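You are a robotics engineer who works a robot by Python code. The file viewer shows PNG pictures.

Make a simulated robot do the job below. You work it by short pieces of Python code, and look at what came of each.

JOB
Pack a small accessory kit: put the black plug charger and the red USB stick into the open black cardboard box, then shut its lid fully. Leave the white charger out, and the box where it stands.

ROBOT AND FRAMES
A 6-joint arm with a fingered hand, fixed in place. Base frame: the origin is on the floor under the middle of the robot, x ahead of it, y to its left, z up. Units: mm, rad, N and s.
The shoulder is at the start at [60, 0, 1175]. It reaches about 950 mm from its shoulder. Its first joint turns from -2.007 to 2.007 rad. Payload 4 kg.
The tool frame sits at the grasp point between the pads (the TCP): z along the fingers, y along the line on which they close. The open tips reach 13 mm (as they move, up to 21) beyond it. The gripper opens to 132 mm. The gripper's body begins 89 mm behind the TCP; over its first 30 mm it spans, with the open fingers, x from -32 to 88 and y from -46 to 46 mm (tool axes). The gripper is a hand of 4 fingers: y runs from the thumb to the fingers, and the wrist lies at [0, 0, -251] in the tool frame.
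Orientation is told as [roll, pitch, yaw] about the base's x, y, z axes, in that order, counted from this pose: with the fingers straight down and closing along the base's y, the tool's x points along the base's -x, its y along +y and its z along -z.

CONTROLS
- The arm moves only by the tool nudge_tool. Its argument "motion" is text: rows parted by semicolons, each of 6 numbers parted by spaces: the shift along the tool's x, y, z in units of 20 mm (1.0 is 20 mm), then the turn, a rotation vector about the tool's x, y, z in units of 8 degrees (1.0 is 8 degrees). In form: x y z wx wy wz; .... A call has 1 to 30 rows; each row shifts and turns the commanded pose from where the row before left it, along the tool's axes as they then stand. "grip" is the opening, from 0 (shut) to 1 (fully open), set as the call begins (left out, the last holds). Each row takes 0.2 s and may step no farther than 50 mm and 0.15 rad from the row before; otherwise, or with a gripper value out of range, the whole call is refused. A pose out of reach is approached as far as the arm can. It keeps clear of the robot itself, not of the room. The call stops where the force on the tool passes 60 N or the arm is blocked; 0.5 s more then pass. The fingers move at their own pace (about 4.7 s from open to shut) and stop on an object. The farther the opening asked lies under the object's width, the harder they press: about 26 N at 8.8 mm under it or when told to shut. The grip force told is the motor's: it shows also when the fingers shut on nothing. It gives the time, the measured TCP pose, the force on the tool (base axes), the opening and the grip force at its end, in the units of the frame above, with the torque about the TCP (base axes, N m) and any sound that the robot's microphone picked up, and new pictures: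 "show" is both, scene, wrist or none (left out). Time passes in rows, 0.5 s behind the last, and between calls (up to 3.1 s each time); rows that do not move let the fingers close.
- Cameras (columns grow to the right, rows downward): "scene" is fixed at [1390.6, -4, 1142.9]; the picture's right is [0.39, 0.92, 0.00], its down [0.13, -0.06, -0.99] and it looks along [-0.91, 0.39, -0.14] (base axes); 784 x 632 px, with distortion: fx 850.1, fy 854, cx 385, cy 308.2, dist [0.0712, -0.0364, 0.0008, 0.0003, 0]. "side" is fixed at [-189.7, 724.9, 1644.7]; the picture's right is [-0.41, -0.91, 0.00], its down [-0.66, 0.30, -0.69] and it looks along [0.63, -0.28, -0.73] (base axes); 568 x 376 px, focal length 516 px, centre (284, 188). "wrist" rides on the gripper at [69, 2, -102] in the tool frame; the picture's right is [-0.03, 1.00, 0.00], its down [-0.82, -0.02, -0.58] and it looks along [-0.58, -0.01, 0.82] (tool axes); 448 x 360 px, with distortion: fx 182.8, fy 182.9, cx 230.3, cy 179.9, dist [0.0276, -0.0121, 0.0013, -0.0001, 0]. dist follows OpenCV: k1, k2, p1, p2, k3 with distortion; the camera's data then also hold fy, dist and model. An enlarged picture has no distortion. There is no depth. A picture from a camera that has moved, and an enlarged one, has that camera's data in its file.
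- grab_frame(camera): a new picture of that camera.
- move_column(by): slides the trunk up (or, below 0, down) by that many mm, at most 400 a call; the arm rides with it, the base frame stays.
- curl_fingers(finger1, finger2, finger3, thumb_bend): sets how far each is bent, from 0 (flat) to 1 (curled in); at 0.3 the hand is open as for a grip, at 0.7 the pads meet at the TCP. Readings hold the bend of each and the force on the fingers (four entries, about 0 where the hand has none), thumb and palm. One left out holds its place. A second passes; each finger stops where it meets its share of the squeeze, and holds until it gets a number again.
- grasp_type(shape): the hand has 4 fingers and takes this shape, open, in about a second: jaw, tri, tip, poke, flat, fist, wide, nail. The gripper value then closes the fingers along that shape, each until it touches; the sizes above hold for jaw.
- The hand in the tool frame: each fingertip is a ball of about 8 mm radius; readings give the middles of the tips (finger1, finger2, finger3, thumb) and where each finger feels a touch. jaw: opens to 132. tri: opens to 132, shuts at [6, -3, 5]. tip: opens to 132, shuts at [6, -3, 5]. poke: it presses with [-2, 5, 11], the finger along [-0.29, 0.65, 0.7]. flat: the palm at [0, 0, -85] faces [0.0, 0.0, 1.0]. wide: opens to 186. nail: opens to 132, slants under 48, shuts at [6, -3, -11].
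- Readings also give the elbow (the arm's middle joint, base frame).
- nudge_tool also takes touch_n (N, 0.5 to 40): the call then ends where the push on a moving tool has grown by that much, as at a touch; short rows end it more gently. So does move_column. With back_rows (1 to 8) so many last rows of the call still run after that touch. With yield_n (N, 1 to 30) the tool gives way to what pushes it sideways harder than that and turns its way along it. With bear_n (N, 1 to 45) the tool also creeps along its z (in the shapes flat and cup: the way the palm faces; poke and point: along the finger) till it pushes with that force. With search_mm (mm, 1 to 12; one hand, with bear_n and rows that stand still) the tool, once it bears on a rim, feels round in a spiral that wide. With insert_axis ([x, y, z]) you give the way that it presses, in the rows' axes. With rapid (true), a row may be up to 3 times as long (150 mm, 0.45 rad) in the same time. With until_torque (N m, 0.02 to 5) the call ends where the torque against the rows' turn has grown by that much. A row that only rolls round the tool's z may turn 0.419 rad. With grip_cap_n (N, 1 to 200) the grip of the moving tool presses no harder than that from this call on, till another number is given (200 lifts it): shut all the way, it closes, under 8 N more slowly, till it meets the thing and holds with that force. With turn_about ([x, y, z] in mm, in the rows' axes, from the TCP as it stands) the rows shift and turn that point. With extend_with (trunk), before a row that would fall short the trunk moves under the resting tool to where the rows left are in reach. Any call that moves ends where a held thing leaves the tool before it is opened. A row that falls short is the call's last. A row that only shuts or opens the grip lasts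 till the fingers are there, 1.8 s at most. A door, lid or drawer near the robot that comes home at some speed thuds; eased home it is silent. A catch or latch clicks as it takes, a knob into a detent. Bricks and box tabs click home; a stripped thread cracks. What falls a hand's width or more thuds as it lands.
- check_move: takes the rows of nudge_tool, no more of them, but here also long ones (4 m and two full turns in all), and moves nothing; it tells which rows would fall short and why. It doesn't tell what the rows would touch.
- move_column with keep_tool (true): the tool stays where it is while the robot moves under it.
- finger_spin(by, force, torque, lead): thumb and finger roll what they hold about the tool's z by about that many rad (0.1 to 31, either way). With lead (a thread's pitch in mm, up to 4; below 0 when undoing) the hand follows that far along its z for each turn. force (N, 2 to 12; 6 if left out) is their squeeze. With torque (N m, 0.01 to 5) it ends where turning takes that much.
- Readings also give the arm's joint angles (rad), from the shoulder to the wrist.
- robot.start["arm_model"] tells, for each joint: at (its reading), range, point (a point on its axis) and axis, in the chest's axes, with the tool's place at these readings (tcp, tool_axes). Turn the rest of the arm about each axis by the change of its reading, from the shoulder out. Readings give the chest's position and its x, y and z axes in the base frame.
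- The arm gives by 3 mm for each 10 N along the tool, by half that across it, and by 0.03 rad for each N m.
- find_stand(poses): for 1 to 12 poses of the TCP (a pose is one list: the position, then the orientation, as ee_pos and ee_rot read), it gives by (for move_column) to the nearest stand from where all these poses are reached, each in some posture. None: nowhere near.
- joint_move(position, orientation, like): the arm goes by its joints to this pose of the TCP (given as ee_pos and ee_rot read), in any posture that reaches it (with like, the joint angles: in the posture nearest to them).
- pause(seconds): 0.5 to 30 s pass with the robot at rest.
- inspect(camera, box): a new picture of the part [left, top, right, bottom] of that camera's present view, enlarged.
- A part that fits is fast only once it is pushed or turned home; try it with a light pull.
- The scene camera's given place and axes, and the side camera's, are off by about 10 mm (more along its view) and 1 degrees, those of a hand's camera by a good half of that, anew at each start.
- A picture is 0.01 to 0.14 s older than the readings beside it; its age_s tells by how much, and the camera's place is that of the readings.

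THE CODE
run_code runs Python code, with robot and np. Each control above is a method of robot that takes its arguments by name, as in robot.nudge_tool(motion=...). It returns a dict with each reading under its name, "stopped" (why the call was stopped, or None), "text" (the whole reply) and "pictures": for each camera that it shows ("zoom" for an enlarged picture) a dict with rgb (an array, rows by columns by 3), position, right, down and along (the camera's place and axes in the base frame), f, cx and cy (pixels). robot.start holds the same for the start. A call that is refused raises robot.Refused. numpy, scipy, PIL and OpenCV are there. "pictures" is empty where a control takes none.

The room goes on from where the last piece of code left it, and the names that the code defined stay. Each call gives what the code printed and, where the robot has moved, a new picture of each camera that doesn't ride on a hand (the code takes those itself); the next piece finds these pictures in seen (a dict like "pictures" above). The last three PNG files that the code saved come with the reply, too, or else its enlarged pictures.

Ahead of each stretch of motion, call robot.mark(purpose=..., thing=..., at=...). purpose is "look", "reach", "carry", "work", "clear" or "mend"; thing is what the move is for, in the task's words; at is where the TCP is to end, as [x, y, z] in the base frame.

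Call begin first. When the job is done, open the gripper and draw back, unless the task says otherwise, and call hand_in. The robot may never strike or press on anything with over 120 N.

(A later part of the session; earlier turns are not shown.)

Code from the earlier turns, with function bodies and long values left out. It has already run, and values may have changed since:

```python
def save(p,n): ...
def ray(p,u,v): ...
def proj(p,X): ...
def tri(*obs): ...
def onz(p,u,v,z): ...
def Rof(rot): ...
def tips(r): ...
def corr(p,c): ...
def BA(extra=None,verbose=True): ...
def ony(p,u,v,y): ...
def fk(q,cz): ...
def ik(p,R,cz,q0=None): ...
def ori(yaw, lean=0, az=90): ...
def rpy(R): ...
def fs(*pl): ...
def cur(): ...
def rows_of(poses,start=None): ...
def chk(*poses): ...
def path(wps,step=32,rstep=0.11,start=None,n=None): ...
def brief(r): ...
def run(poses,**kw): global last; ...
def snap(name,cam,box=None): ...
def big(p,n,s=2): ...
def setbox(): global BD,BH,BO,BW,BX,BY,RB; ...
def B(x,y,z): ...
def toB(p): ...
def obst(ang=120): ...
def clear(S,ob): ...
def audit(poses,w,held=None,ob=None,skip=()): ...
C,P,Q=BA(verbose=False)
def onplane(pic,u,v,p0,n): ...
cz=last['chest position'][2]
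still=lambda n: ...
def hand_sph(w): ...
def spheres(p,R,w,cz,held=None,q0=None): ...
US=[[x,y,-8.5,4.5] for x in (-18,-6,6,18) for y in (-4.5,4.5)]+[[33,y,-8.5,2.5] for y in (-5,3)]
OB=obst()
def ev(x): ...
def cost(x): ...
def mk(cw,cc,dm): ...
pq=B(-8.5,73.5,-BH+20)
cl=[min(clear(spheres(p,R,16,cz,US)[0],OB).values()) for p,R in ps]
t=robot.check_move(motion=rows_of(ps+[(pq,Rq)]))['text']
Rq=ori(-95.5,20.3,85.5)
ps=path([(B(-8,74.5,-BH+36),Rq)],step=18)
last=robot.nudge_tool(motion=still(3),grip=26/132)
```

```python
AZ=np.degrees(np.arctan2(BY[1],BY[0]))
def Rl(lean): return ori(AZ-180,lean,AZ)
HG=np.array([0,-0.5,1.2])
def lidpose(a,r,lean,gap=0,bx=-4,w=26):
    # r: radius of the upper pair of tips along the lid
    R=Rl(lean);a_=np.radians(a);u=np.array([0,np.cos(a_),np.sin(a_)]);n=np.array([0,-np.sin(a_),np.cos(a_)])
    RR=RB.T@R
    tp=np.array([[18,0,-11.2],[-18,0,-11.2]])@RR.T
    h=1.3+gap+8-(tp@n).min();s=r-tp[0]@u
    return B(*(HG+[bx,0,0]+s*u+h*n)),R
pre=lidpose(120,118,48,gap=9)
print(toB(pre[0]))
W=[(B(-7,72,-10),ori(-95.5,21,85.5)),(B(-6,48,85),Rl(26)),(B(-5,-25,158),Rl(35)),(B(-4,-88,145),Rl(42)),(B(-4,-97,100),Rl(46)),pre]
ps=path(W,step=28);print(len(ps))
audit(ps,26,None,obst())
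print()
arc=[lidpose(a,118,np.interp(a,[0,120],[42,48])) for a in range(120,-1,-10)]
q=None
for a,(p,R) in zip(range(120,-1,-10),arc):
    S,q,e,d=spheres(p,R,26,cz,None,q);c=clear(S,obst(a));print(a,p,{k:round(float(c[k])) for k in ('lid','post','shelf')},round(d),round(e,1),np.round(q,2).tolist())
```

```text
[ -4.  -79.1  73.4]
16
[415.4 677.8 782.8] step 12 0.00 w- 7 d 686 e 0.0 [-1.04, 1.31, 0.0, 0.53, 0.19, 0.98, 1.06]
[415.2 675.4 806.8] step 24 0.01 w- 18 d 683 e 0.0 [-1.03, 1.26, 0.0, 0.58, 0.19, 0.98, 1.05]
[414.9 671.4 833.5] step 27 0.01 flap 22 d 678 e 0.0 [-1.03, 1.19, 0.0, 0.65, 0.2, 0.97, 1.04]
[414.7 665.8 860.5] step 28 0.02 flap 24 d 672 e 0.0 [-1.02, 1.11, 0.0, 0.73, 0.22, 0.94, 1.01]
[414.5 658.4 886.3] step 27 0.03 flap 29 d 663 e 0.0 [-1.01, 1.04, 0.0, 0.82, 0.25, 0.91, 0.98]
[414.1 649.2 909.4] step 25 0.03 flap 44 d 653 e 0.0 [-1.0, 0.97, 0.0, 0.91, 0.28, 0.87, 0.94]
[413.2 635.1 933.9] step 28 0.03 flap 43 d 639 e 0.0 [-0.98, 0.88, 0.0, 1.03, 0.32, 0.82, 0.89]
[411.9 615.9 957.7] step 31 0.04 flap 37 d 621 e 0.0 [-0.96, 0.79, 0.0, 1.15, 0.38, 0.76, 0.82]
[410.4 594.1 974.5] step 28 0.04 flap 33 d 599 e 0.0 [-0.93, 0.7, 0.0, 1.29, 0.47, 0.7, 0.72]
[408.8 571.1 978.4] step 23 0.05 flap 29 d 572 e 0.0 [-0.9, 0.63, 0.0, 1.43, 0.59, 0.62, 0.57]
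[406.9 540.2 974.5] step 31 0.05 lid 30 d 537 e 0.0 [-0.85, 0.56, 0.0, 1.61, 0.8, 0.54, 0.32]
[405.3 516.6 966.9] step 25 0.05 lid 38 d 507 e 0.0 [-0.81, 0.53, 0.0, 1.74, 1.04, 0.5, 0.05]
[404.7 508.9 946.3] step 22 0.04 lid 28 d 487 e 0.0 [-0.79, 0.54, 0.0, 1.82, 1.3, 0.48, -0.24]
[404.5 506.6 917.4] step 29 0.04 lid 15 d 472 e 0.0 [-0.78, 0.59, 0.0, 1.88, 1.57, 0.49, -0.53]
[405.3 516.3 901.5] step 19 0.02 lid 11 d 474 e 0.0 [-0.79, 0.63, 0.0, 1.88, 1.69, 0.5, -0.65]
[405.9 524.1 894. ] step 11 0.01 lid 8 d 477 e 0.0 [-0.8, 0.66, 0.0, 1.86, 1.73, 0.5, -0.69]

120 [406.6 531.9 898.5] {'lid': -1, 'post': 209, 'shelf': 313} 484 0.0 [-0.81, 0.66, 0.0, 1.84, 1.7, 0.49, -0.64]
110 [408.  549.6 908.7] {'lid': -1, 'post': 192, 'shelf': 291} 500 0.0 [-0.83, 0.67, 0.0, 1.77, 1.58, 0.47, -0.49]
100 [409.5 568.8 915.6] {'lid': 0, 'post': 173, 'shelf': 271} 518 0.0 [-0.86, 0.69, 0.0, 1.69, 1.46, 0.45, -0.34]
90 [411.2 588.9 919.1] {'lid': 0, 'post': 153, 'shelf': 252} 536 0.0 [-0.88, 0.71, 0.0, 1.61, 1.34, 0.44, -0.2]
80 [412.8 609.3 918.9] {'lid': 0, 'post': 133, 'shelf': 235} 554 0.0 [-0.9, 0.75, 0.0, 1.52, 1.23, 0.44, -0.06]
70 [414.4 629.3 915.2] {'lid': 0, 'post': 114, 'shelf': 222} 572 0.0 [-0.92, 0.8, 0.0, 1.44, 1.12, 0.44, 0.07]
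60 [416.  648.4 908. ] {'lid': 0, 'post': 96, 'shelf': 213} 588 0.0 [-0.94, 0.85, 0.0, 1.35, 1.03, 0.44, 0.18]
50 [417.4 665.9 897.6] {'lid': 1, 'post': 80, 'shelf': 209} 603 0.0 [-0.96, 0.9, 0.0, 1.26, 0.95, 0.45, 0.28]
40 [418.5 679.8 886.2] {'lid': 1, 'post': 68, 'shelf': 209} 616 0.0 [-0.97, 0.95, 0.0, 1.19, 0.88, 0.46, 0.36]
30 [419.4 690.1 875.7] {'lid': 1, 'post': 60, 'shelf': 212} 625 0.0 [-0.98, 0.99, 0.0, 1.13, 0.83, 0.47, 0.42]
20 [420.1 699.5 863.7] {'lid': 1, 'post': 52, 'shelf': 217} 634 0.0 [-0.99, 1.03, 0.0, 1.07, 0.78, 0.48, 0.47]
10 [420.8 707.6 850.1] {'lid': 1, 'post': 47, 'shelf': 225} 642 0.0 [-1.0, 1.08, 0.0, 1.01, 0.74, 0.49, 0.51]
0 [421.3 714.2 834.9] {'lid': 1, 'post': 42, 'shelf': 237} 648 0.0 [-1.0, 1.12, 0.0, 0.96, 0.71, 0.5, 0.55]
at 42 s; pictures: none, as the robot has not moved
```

```python
ps=path(W,step=22)
t=robot.check_move(motion=rows_of(ps))['text'];print(t,len(ps));assert t.startswith('every')
robot.mark(purpose='reach',thing='lid of the black cardboard box',at=[float(v) for v in pre[0]])
run(ps)
print(toB(last['ee_pos']))
big(snap('w16','wrist'),'a.png')
save(snap('h16_s','scene',[400,270,680,496]),'b.png')
big(snap('h16_d','side',[110,170,340,325]),'c.png')
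```

```text
every row is in reach
fingertips at the last pose, as now bent (base frame): [[426.0, 526.0, 915.0], [424.0, 502.0, 888.0], [382.0, 505.0, 888.0], [384.0, 529.0, 915.0]] 19
t 46.4
stopped None
ee_pos [404.8, 522.9, 891.7]
ee_rot [-0.001, 0.834, -1.661]
contact_force [-0.1, 0.0, 1.1]
moment [0.0, -0.02, 0.0]
gripper_width 26.1
gripper_force 0.1
finger forces [0.0, 0.0, 0.0, 0.0, 0.0, 0.0]
fingertips [[17.5, 21.4, -11.2], [-17.7, 21.1, -11.2], [-17.5, -21.2, -11.5], [18.1, -20.6, -10.7]]
joint angles [-0.799, 0.66, 0.0, 1.869, 1.744, 0.494, -0.695]
chest position [0.3, -0.6, 999.7]
* joints allow a turn about the tool's z of [3.665, -2.269]
[ -5.  -80.4  71. ]
at 46 s; pictures: scene, side, a.png, b.png, c.png
```

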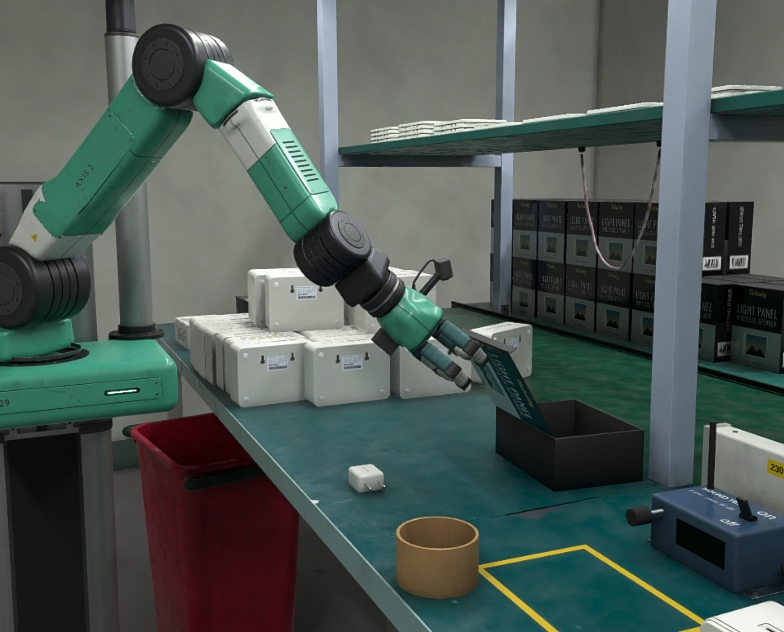

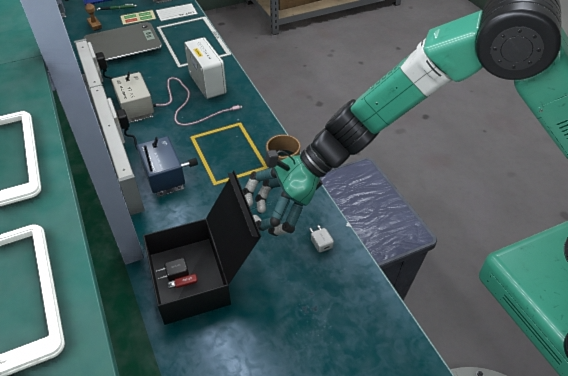

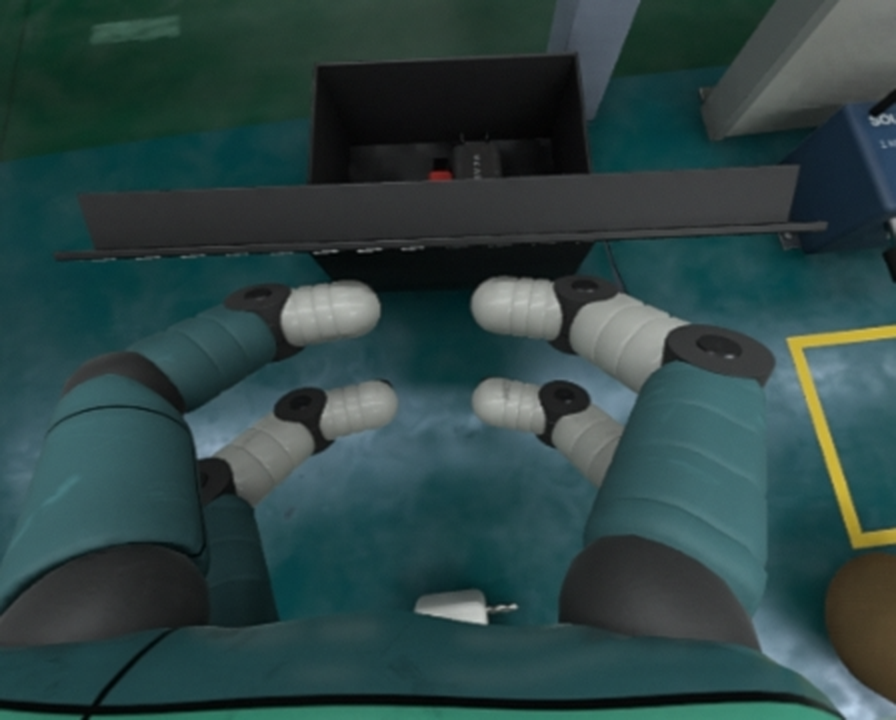

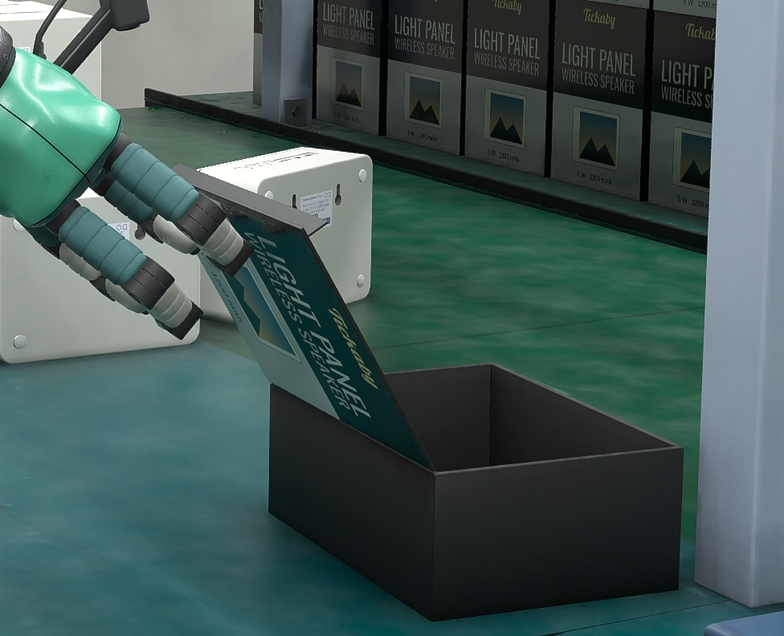

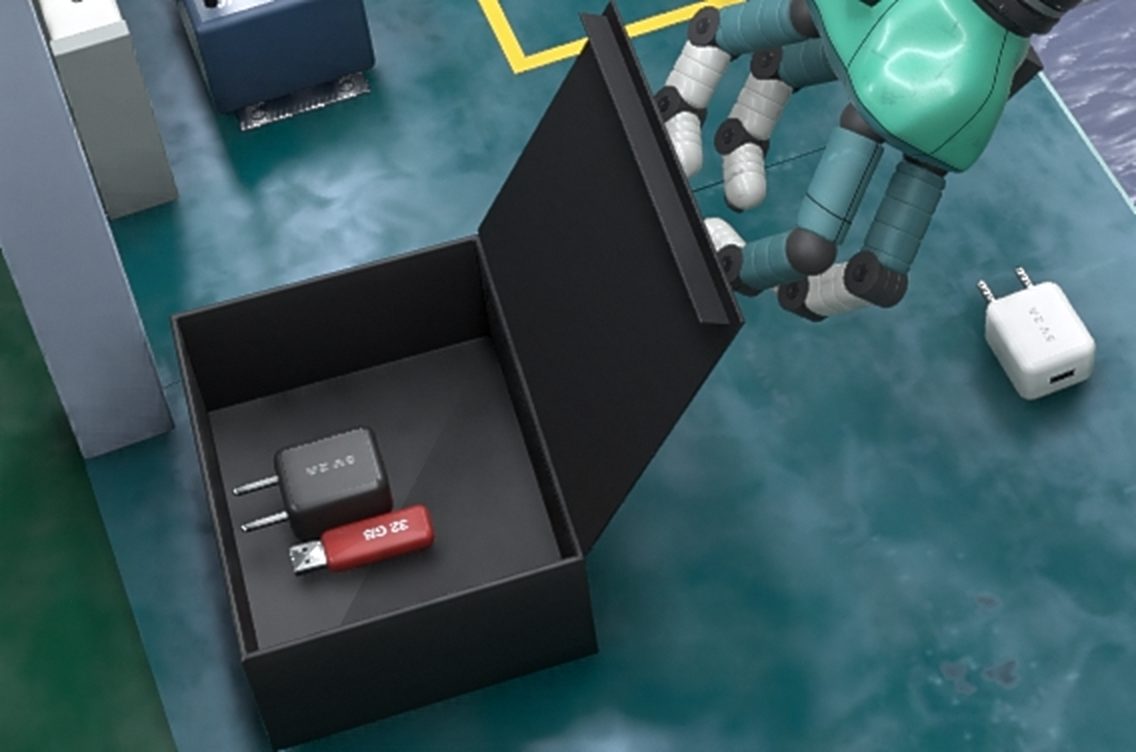

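```python
lean_of=lambda a: float(np.interp(a,[0,120],[42,48]))
robot.mark(purpose='work',thing='lid of the black cardboard box',at=[float(v) for v in lidpose(0,130,42)[0]])
ps=[lidpose(120,117,48,gap=3)]+[lidpose(a,118,lean_of(a)) for a in (118,114,109,104,99,95)]
run(ps)
save(snap('h17_s','scene',[400,270,680,496]),'b.png')
big(snap('w17','wrist'),'a.png')
```

```text
t 48.2
stopped None
ee_pos [410.5, 580.1, 919.6]
ee_rot [-0.007, 0.822, -1.658]
contact_force [-0.1, 0.1, -0.1]
moment [0.0, -0.01, 0.0]
gripper_width 26.1
gripper_force 0.0
finger forces [0.1, 0.1, 0.0, 0.1, 0.1, 0.1]
fingertips [[17.5, 21.4, -11.2], [-17.7, 21.1, -11.2], [-17.5, -21.2, -11.5], [18.1, -20.6, -10.7]]
joint angles [-0.866, 0.7, 0.0, 1.649, 1.408, 0.452, -0.274]
chest position [0.2, -0.5, 999.7]
* joints allow a turn about the tool's z of [3.316, -2.618]
at 48 s; pictures: scene, side, b.png, a.png
```

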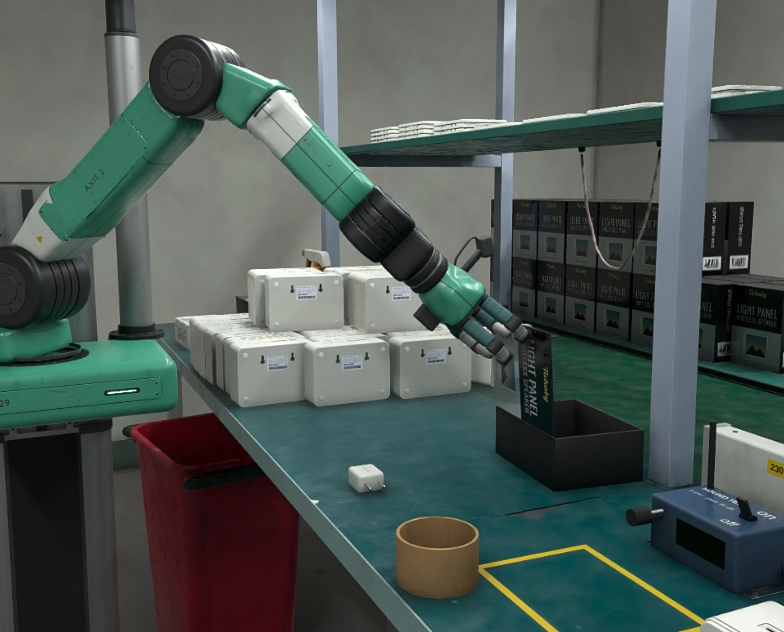

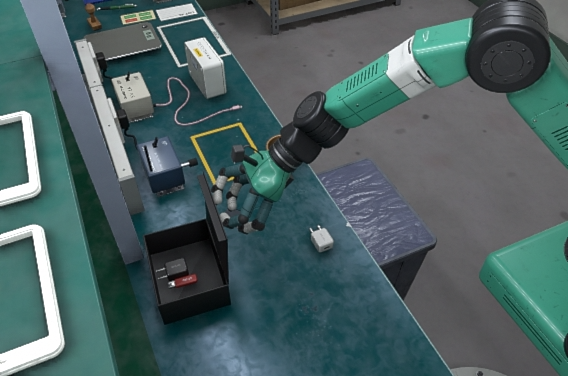

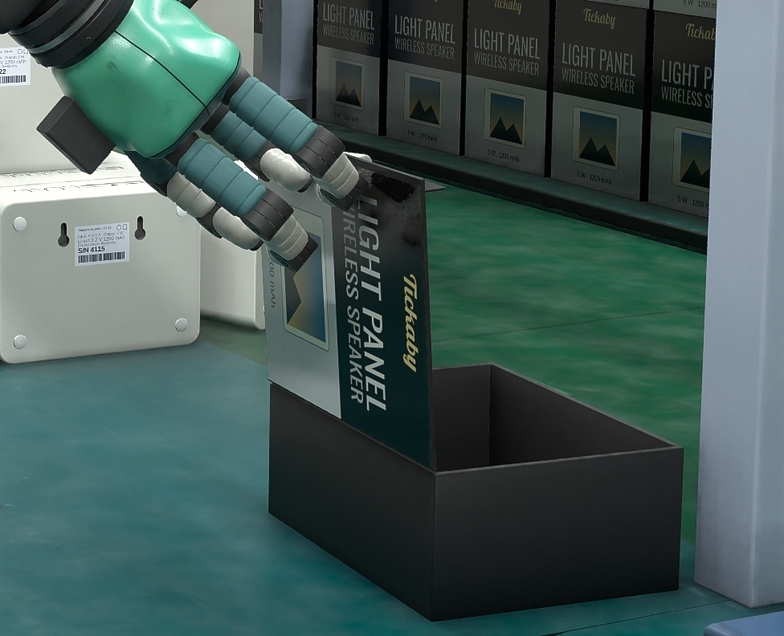

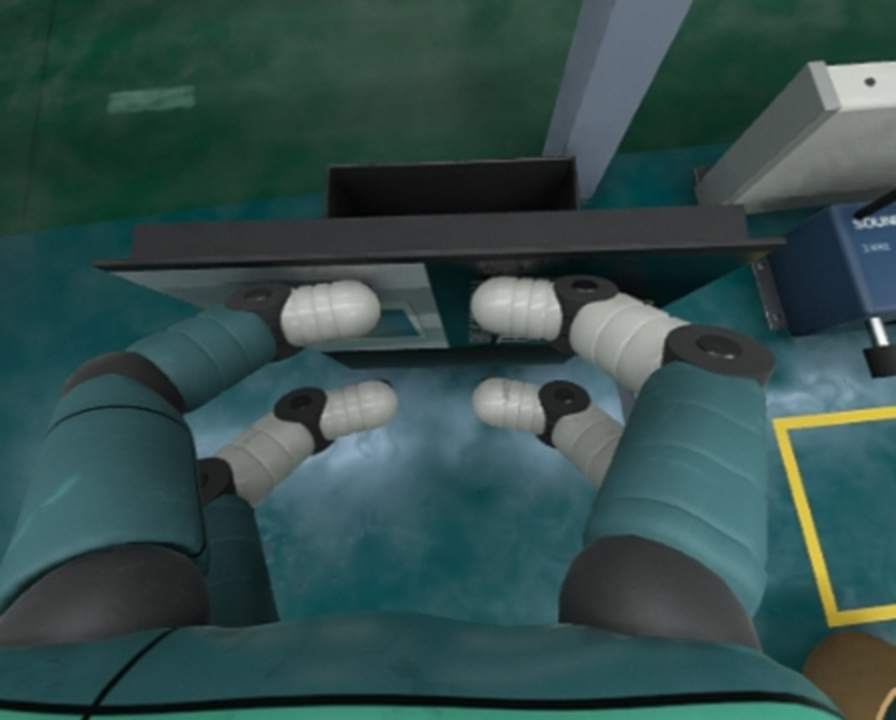

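```python
r_of=lambda a: float(np.interp(a,[0,14,42,120],[134,135,118,118]))
ps=[lidpose(a,r_of(a),lean_of(a)) for a in (91,86,80,74,68,62,56,50,44,38,32,26,21,17,14)]
run(ps)
save(snap('h18_s','scene',[440,310,720,536]),'b.png')
big(snap('w18','wrist'),'a.png')
```

```text
t 51.7
stopped None
ee_pos [420.7, 719.6, 860.3]
ee_rot [0.009, 0.739, -1.642]
contact_force [-0.1, 0.5, 0.2]
moment [-0.01, 0.01, 0.04]
gripper_width 25.8
gripper_force 0.1
finger forces [0.0, 0.0, 0.0, 0.1, 0.0, 0.1]
fingertips [[17.5, 21.4, -11.2], [-17.7, 21.1, -11.2], [-17.5, -21.2, -11.5], [18.1, -20.6, -10.7]]
joint angles [-1.009, 1.101, 0.0, 0.922, 0.658, 0.536, 0.607]
chest position [0.1, -0.7, 999.7]
* joints allow a turn about the tool's z of [2.269, -3.491]
at 52 s; pictures: scene, side, b.png, a.png
```

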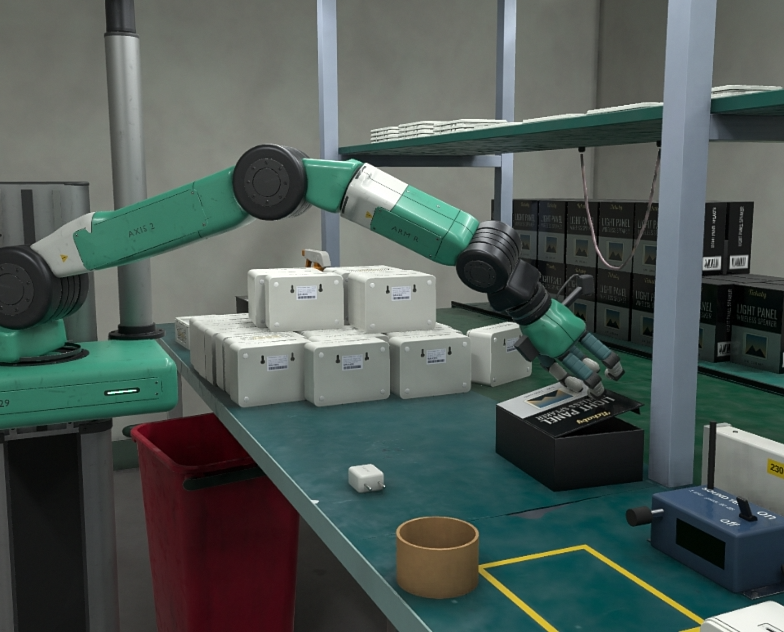

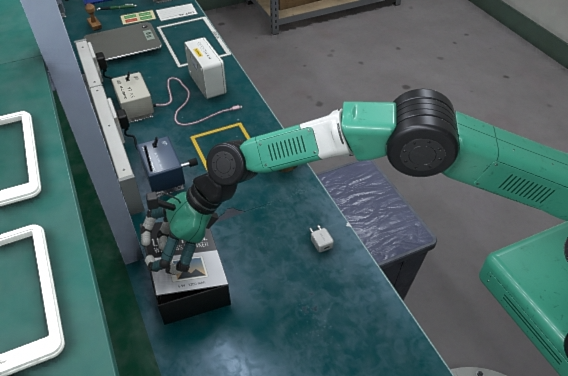

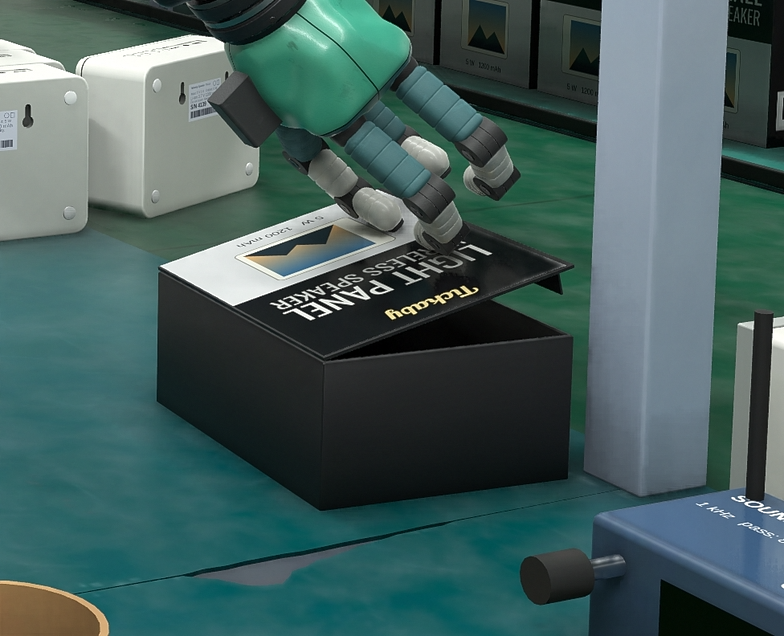

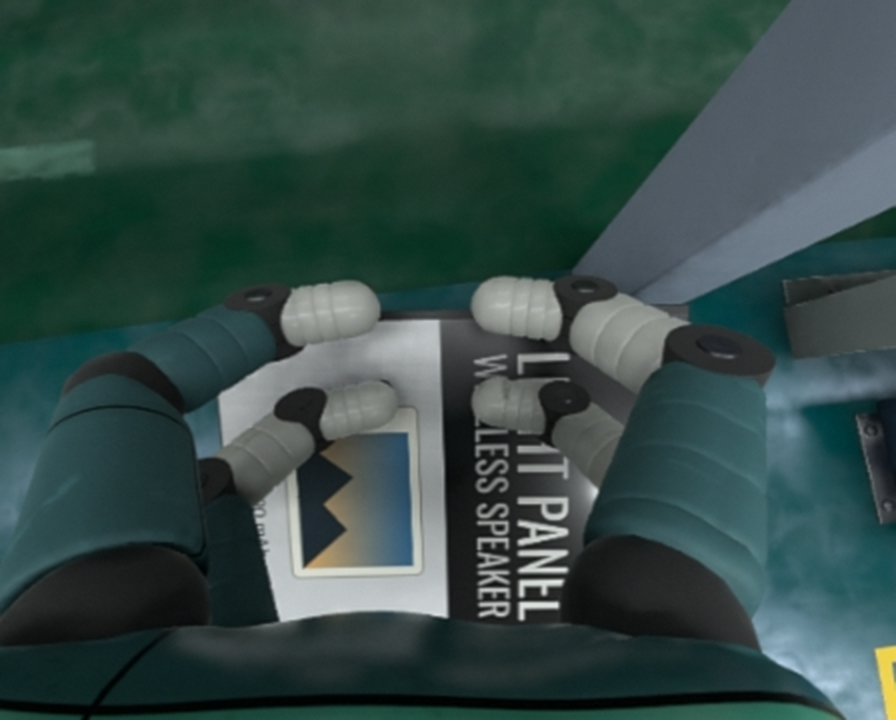

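```python
ps=[lidpose(a,np.interp(a,[0,14],[131,135]),lean_of(a)) for a in (12,10,8,6,4.5,3,2,1,0)]+[lidpose(0,131,42,gap=g) for g in (-1.5,-3,-4.5,-6)]
run(ps,touch_n=6);print(last['text'])
print(toB(tips(last)))
save(snap('h19_s','scene',[485,370,665,515]),'b.png')
big(snap('h19_d','side',[130,210,300,323]),'c.png')
```

```text
t 54.8
stopped stopped in row 13: the force on the tool changed by as much as was asked; the commanded pose now lies on the row's line, as far along as the tool got
ee_pos [422.3, 727.7, 835.2]
ee_rot [-0.007, 0.736, -1.651]
contact_force [-0.8, -0.9, 1.5]
moment [-0.07, -0.05, 0.03]
gripper_width 26.1
gripper_force 0.1
finger forces [0.0, 1.3, 0.8, 0.0, 0.0, 0.0]
fingertips [[17.5, 21.4, -11.2], [-17.7, 21.1, -11.2], [-17.5, -21.2, -11.5], [18.1, -20.6, -10.7]]
joint angles [-1.012, 1.169, 0.0, 0.846, 0.648, 0.548, 0.628]
chest position [0.1, -0.7, 999.6]
* touch [None, [-23.1, 16.1, -3.5], [-23.0, -15.9, -3.0], None]
* joints allow a turn about the tool's z of [2.269, -3.665]
* heard click
* stopped in row 13 the force on the tool changed by as much as was asked; the commanded pose now lies on the row's line, as far along as the tool got
t: 54.8
ee_pos: [422.3, 727.7, 835.2]
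ee_rot: [-0.007, 0.736, -1.651]
contact_force: [-0.8, -0.9, 1.5]
moment: [-0.07, -0.05, 0.03]
gripper_width: 26.1
gripper_force: 0.1
shape: nail
bend: [0.68, 0.68, 0.68, 0.51]
finger forces: [0.0, 1.3, 0.8, 0.0, 0.0, 0.0]
fingertips: [[17.5, 21.4, -11.2], [-17.7, 21.1, -11.2], [-17.5, -21.2, -11.5], [18.1, -20.6, -10.7]]
touch: [-, [-23.1, 16.1, -3.5], [-23.0, -15.9, -3.0], -]
joint angles: [-1.012, 1.169, 0.0, 0.846, 0.648, 0.548, 0.628]
elbow: [256.1, 317.4, 1118.7]
joints allow a turn about the tool's z of: [2.269, -3.665]
trunk travel left (down, up): [-707.0, 283.0]
chest position: [0.1, -0.7, 999.6]
chest axes: [[1.0, 0.0, 0.0001], [0.0, 1.0, 0.0002], [-0.0001, -0.0002, 1.0]]
heard: click
stopped in row 13: the force on the tool changed by as much as was asked; the commanded pose now lies on the row's line, as far along as the tool got
[[ 17.4 130.7  34.5]
 [ 17.1 104.7  10.9]
 [-25.2 104.4  11.4]
 [-24.6 131.3  34.7]]
at 55 s; pictures: scene, side, b.png, c.png
```

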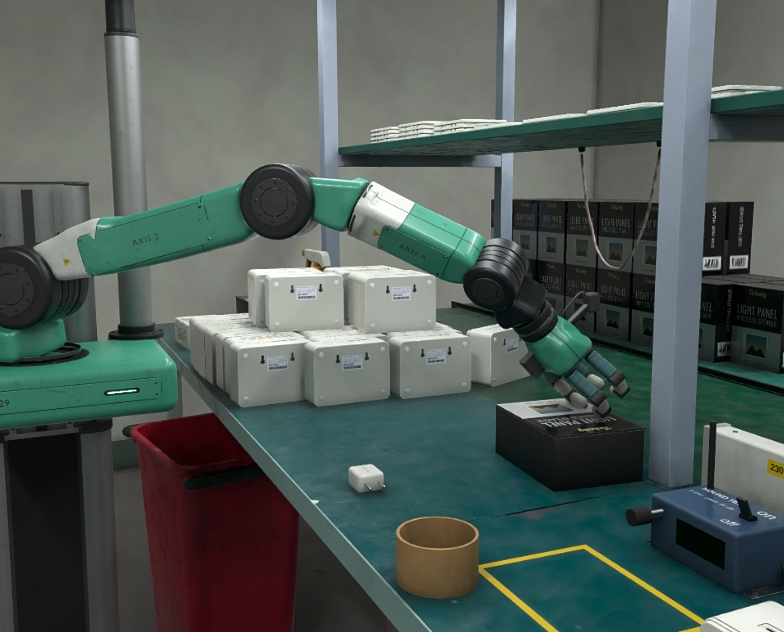

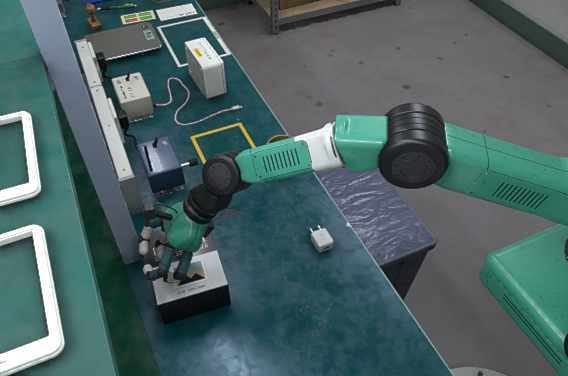

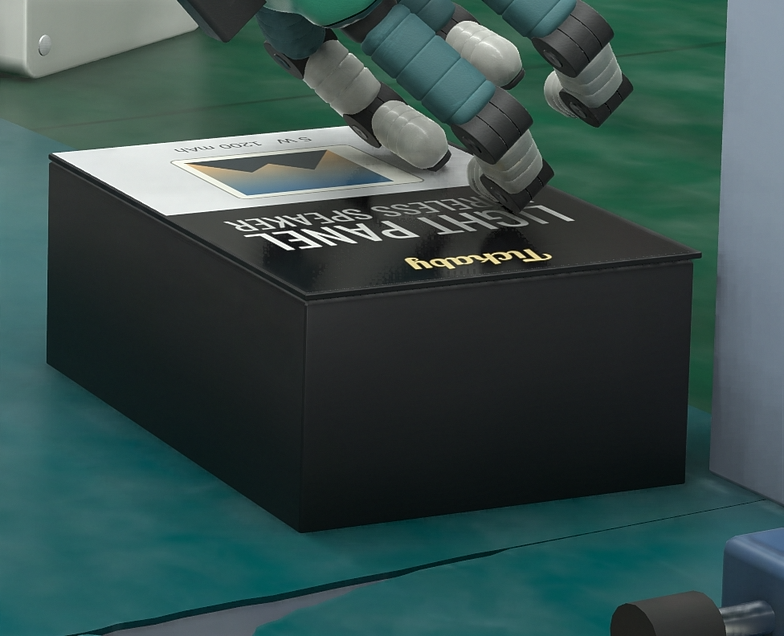

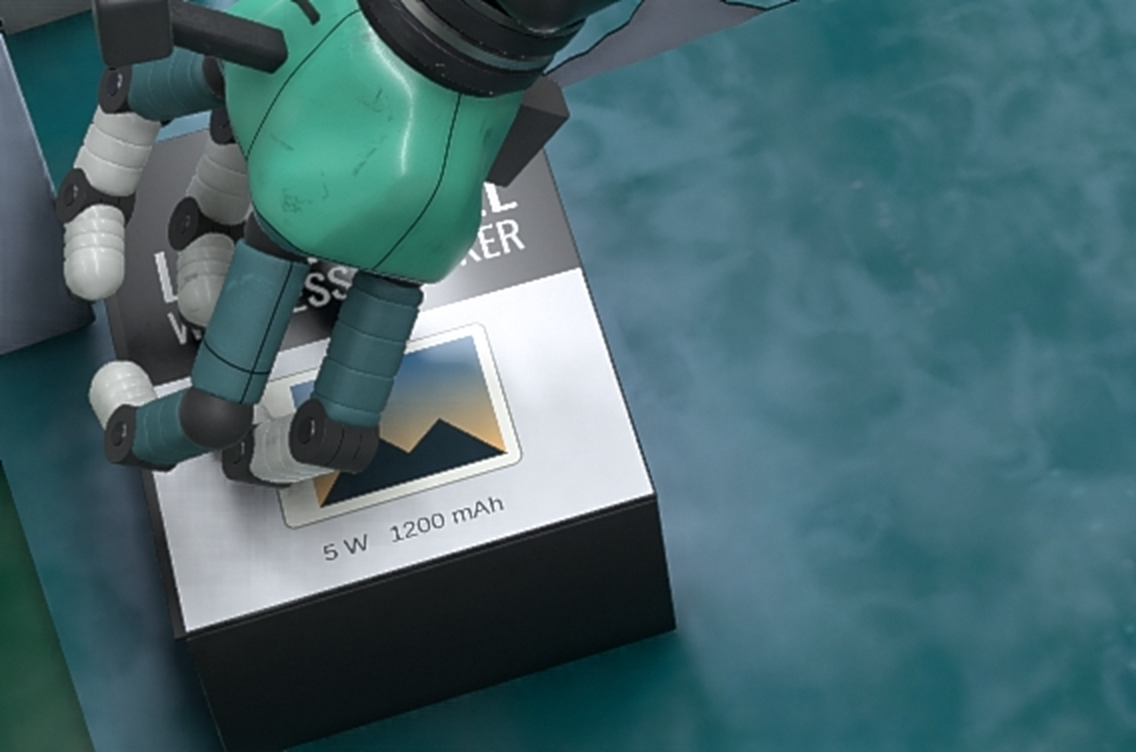

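```python
end=np.array([400,520,985.])
robot.mark(purpose='clear',thing='lid of the black cardboard box',at=end.tolist())
p,R=cur()
ps=path([(p+[-1,-18,45],Rl(41)),([412,630,955],Rl(33)),(end,Rl(20))],step=22)
audit(ps,132,None,obst(0))
run(ps,grip=1.0)
save(snap('f_s','scene',[485,370,665,515]),'a.png')
save(snap('f2_s','scene',[540,385,670,490]),'b.png')
big(snap('f_d','side',[120,180,350,335]),'c.png')
```

```text
[422.2 724.8 845.1] step 10 0.00 lid -2 d 659 e 0.0 [-1.01, 1.15, 0.0, 0.87, 0.64, 0.55, 0.63]
[421.8 717.8 864.2] step 20 0.01 post 5 d 655 e 0.0 [-1.01, 1.1, 0.0, 0.9, 0.62, 0.56, 0.65]
[421.2 708.1 882.9] step 21 0.01 post 13 d 650 e 0.0 [-1.0, 1.05, 0.0, 0.94, 0.59, 0.58, 0.67]
[420.  695.6 900.6] step 22 0.02 post 24 d 645 e 0.0 [-1.0, 1.0, 0.0, 0.98, 0.56, 0.6, 0.7]
[418.2 680.4 917.8] step 23 0.03 post 38 d 639 e 0.0 [-0.99, 0.94, 0.0, 1.03, 0.53, 0.63, 0.72]
[416.1 663.4 933.4] step 23 0.03 post 55 d 633 e 0.0 [-0.98, 0.89, 0.0, 1.07, 0.49, 0.66, 0.75]
[413.8 645.4 946.5] step 22 0.03 post 73 d 627 e 0.0 [-0.97, 0.84, 0.0, 1.11, 0.45, 0.7, 0.78]
[411.7 627.2 956.3] step 21 0.03 post 91 d 622 e 0.0 [-0.97, 0.8, 0.0, 1.15, 0.42, 0.73, 0.8]
[409.6 608.3 964.4] step 21 0.04 post 110 d 616 e 0.0 [-0.96, 0.76, 0.0, 1.19, 0.38, 0.76, 0.81]
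[407.4 588.2 971.7] step 22 0.04 post 129 d 610 e 0.0 [-0.95, 0.72, 0.0, 1.22, 0.35, 0.8, 0.83]
[405.  567.  977.9] step 22 0.04 lid 143 d 604 e 0.0 [-0.94, 0.68, 0.0, 1.26, 0.31, 0.83, 0.85]
[402.7 544.8 982.5] step 23 0.05 lid 157 d 598 e 0.0 [-0.93, 0.65, 0.0, 1.29, 0.28, 0.87, 0.87]
[400.9 528.4 984.5] step 17 0.04 lid 165 d 593 e 0.0 [-0.92, 0.62, 0.0, 1.32, 0.25, 0.9, 0.87]
[400. 520. 985.] step 8 0.02 lid 168 d 590 e 0.0 [-0.92, 0.61, 0.0, 1.34, 0.24, 0.91, 0.88]
t 58.0
stopped None
ee_pos [399.4, 520.7, 984.9]
ee_rot [0.0, 0.354, -1.657]
contact_force [-0.5, 0.1, -0.5]
moment [0.02, 0.01, 0.03]
gripper_width 131.8
gripper_force 0.1
finger forces [0.1, 0.0, 0.0, 0.0, 0.2, 0.0]
fingertips [[18.2, 74.4, 4.6], [-18.0, 74.0, 5.6], [-18.9, -73.4, 4.6], [17.9, -73.4, 4.6]]
joint angles [-0.918, 0.611, 0.0, 1.346, 0.241, 0.897, 0.881]
chest position [0.2, -0.7, 999.6]
* joints allow a turn about the tool's z of [2.094, -3.84]
at 58 s; pictures: scene, side, a.png, b.png, c.png
```

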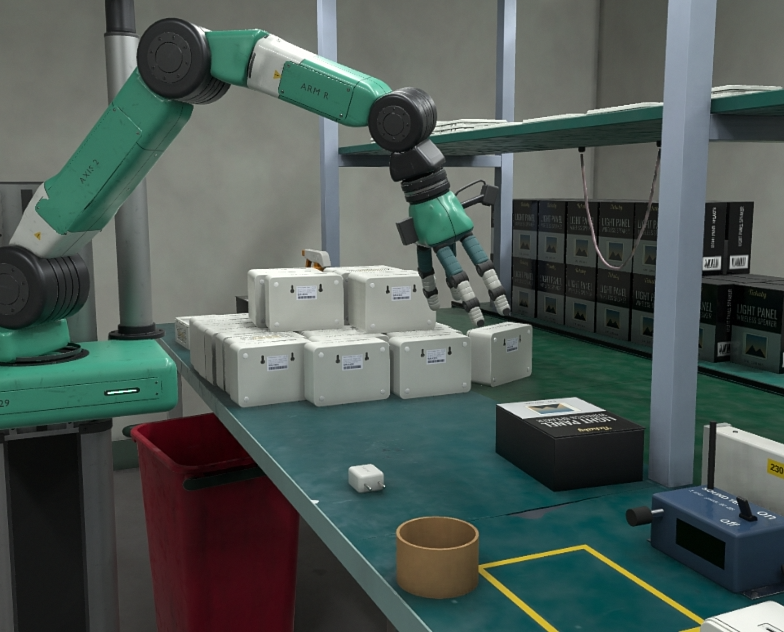

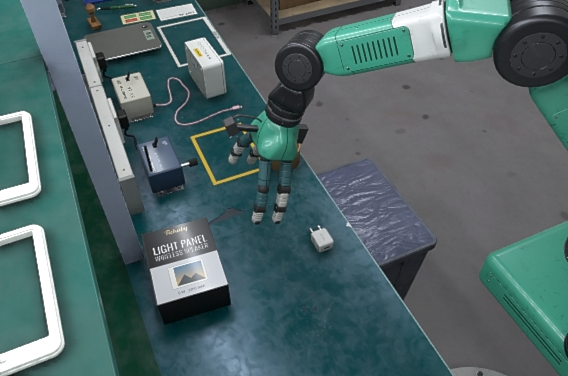

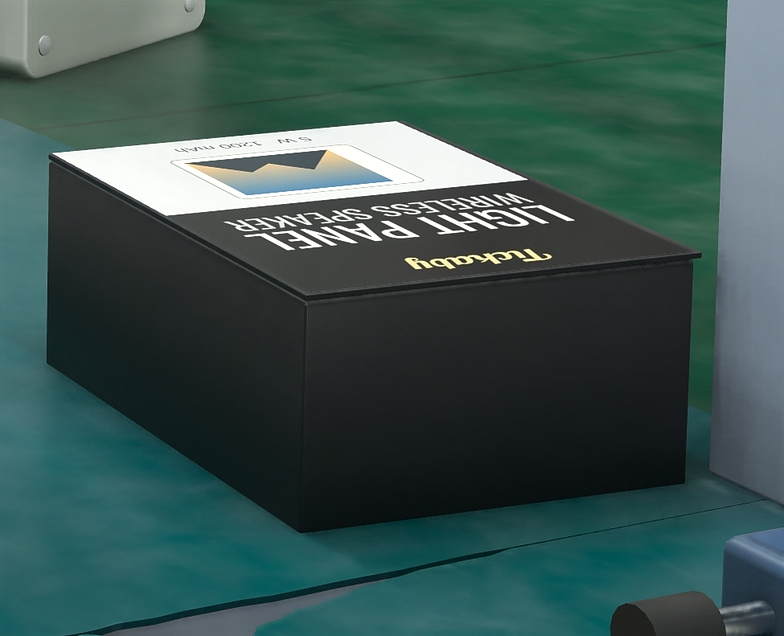

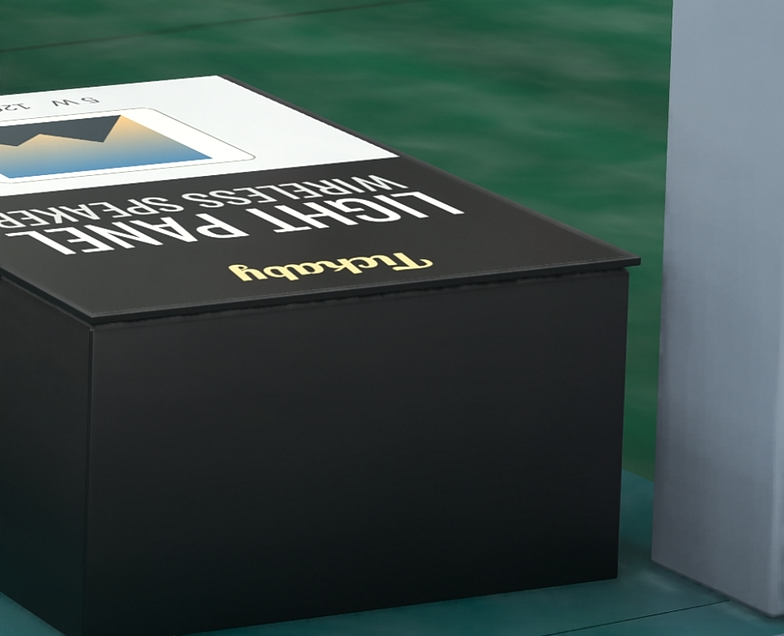

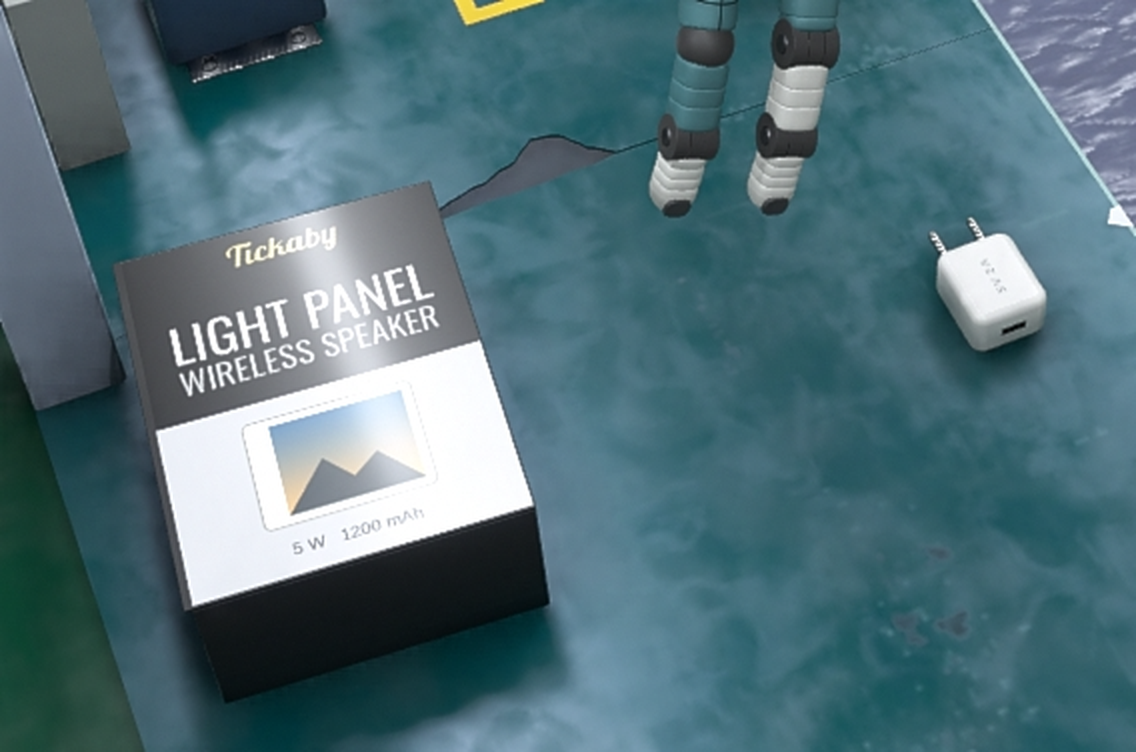

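Request:
hand_in()

```text
Handed in.
```

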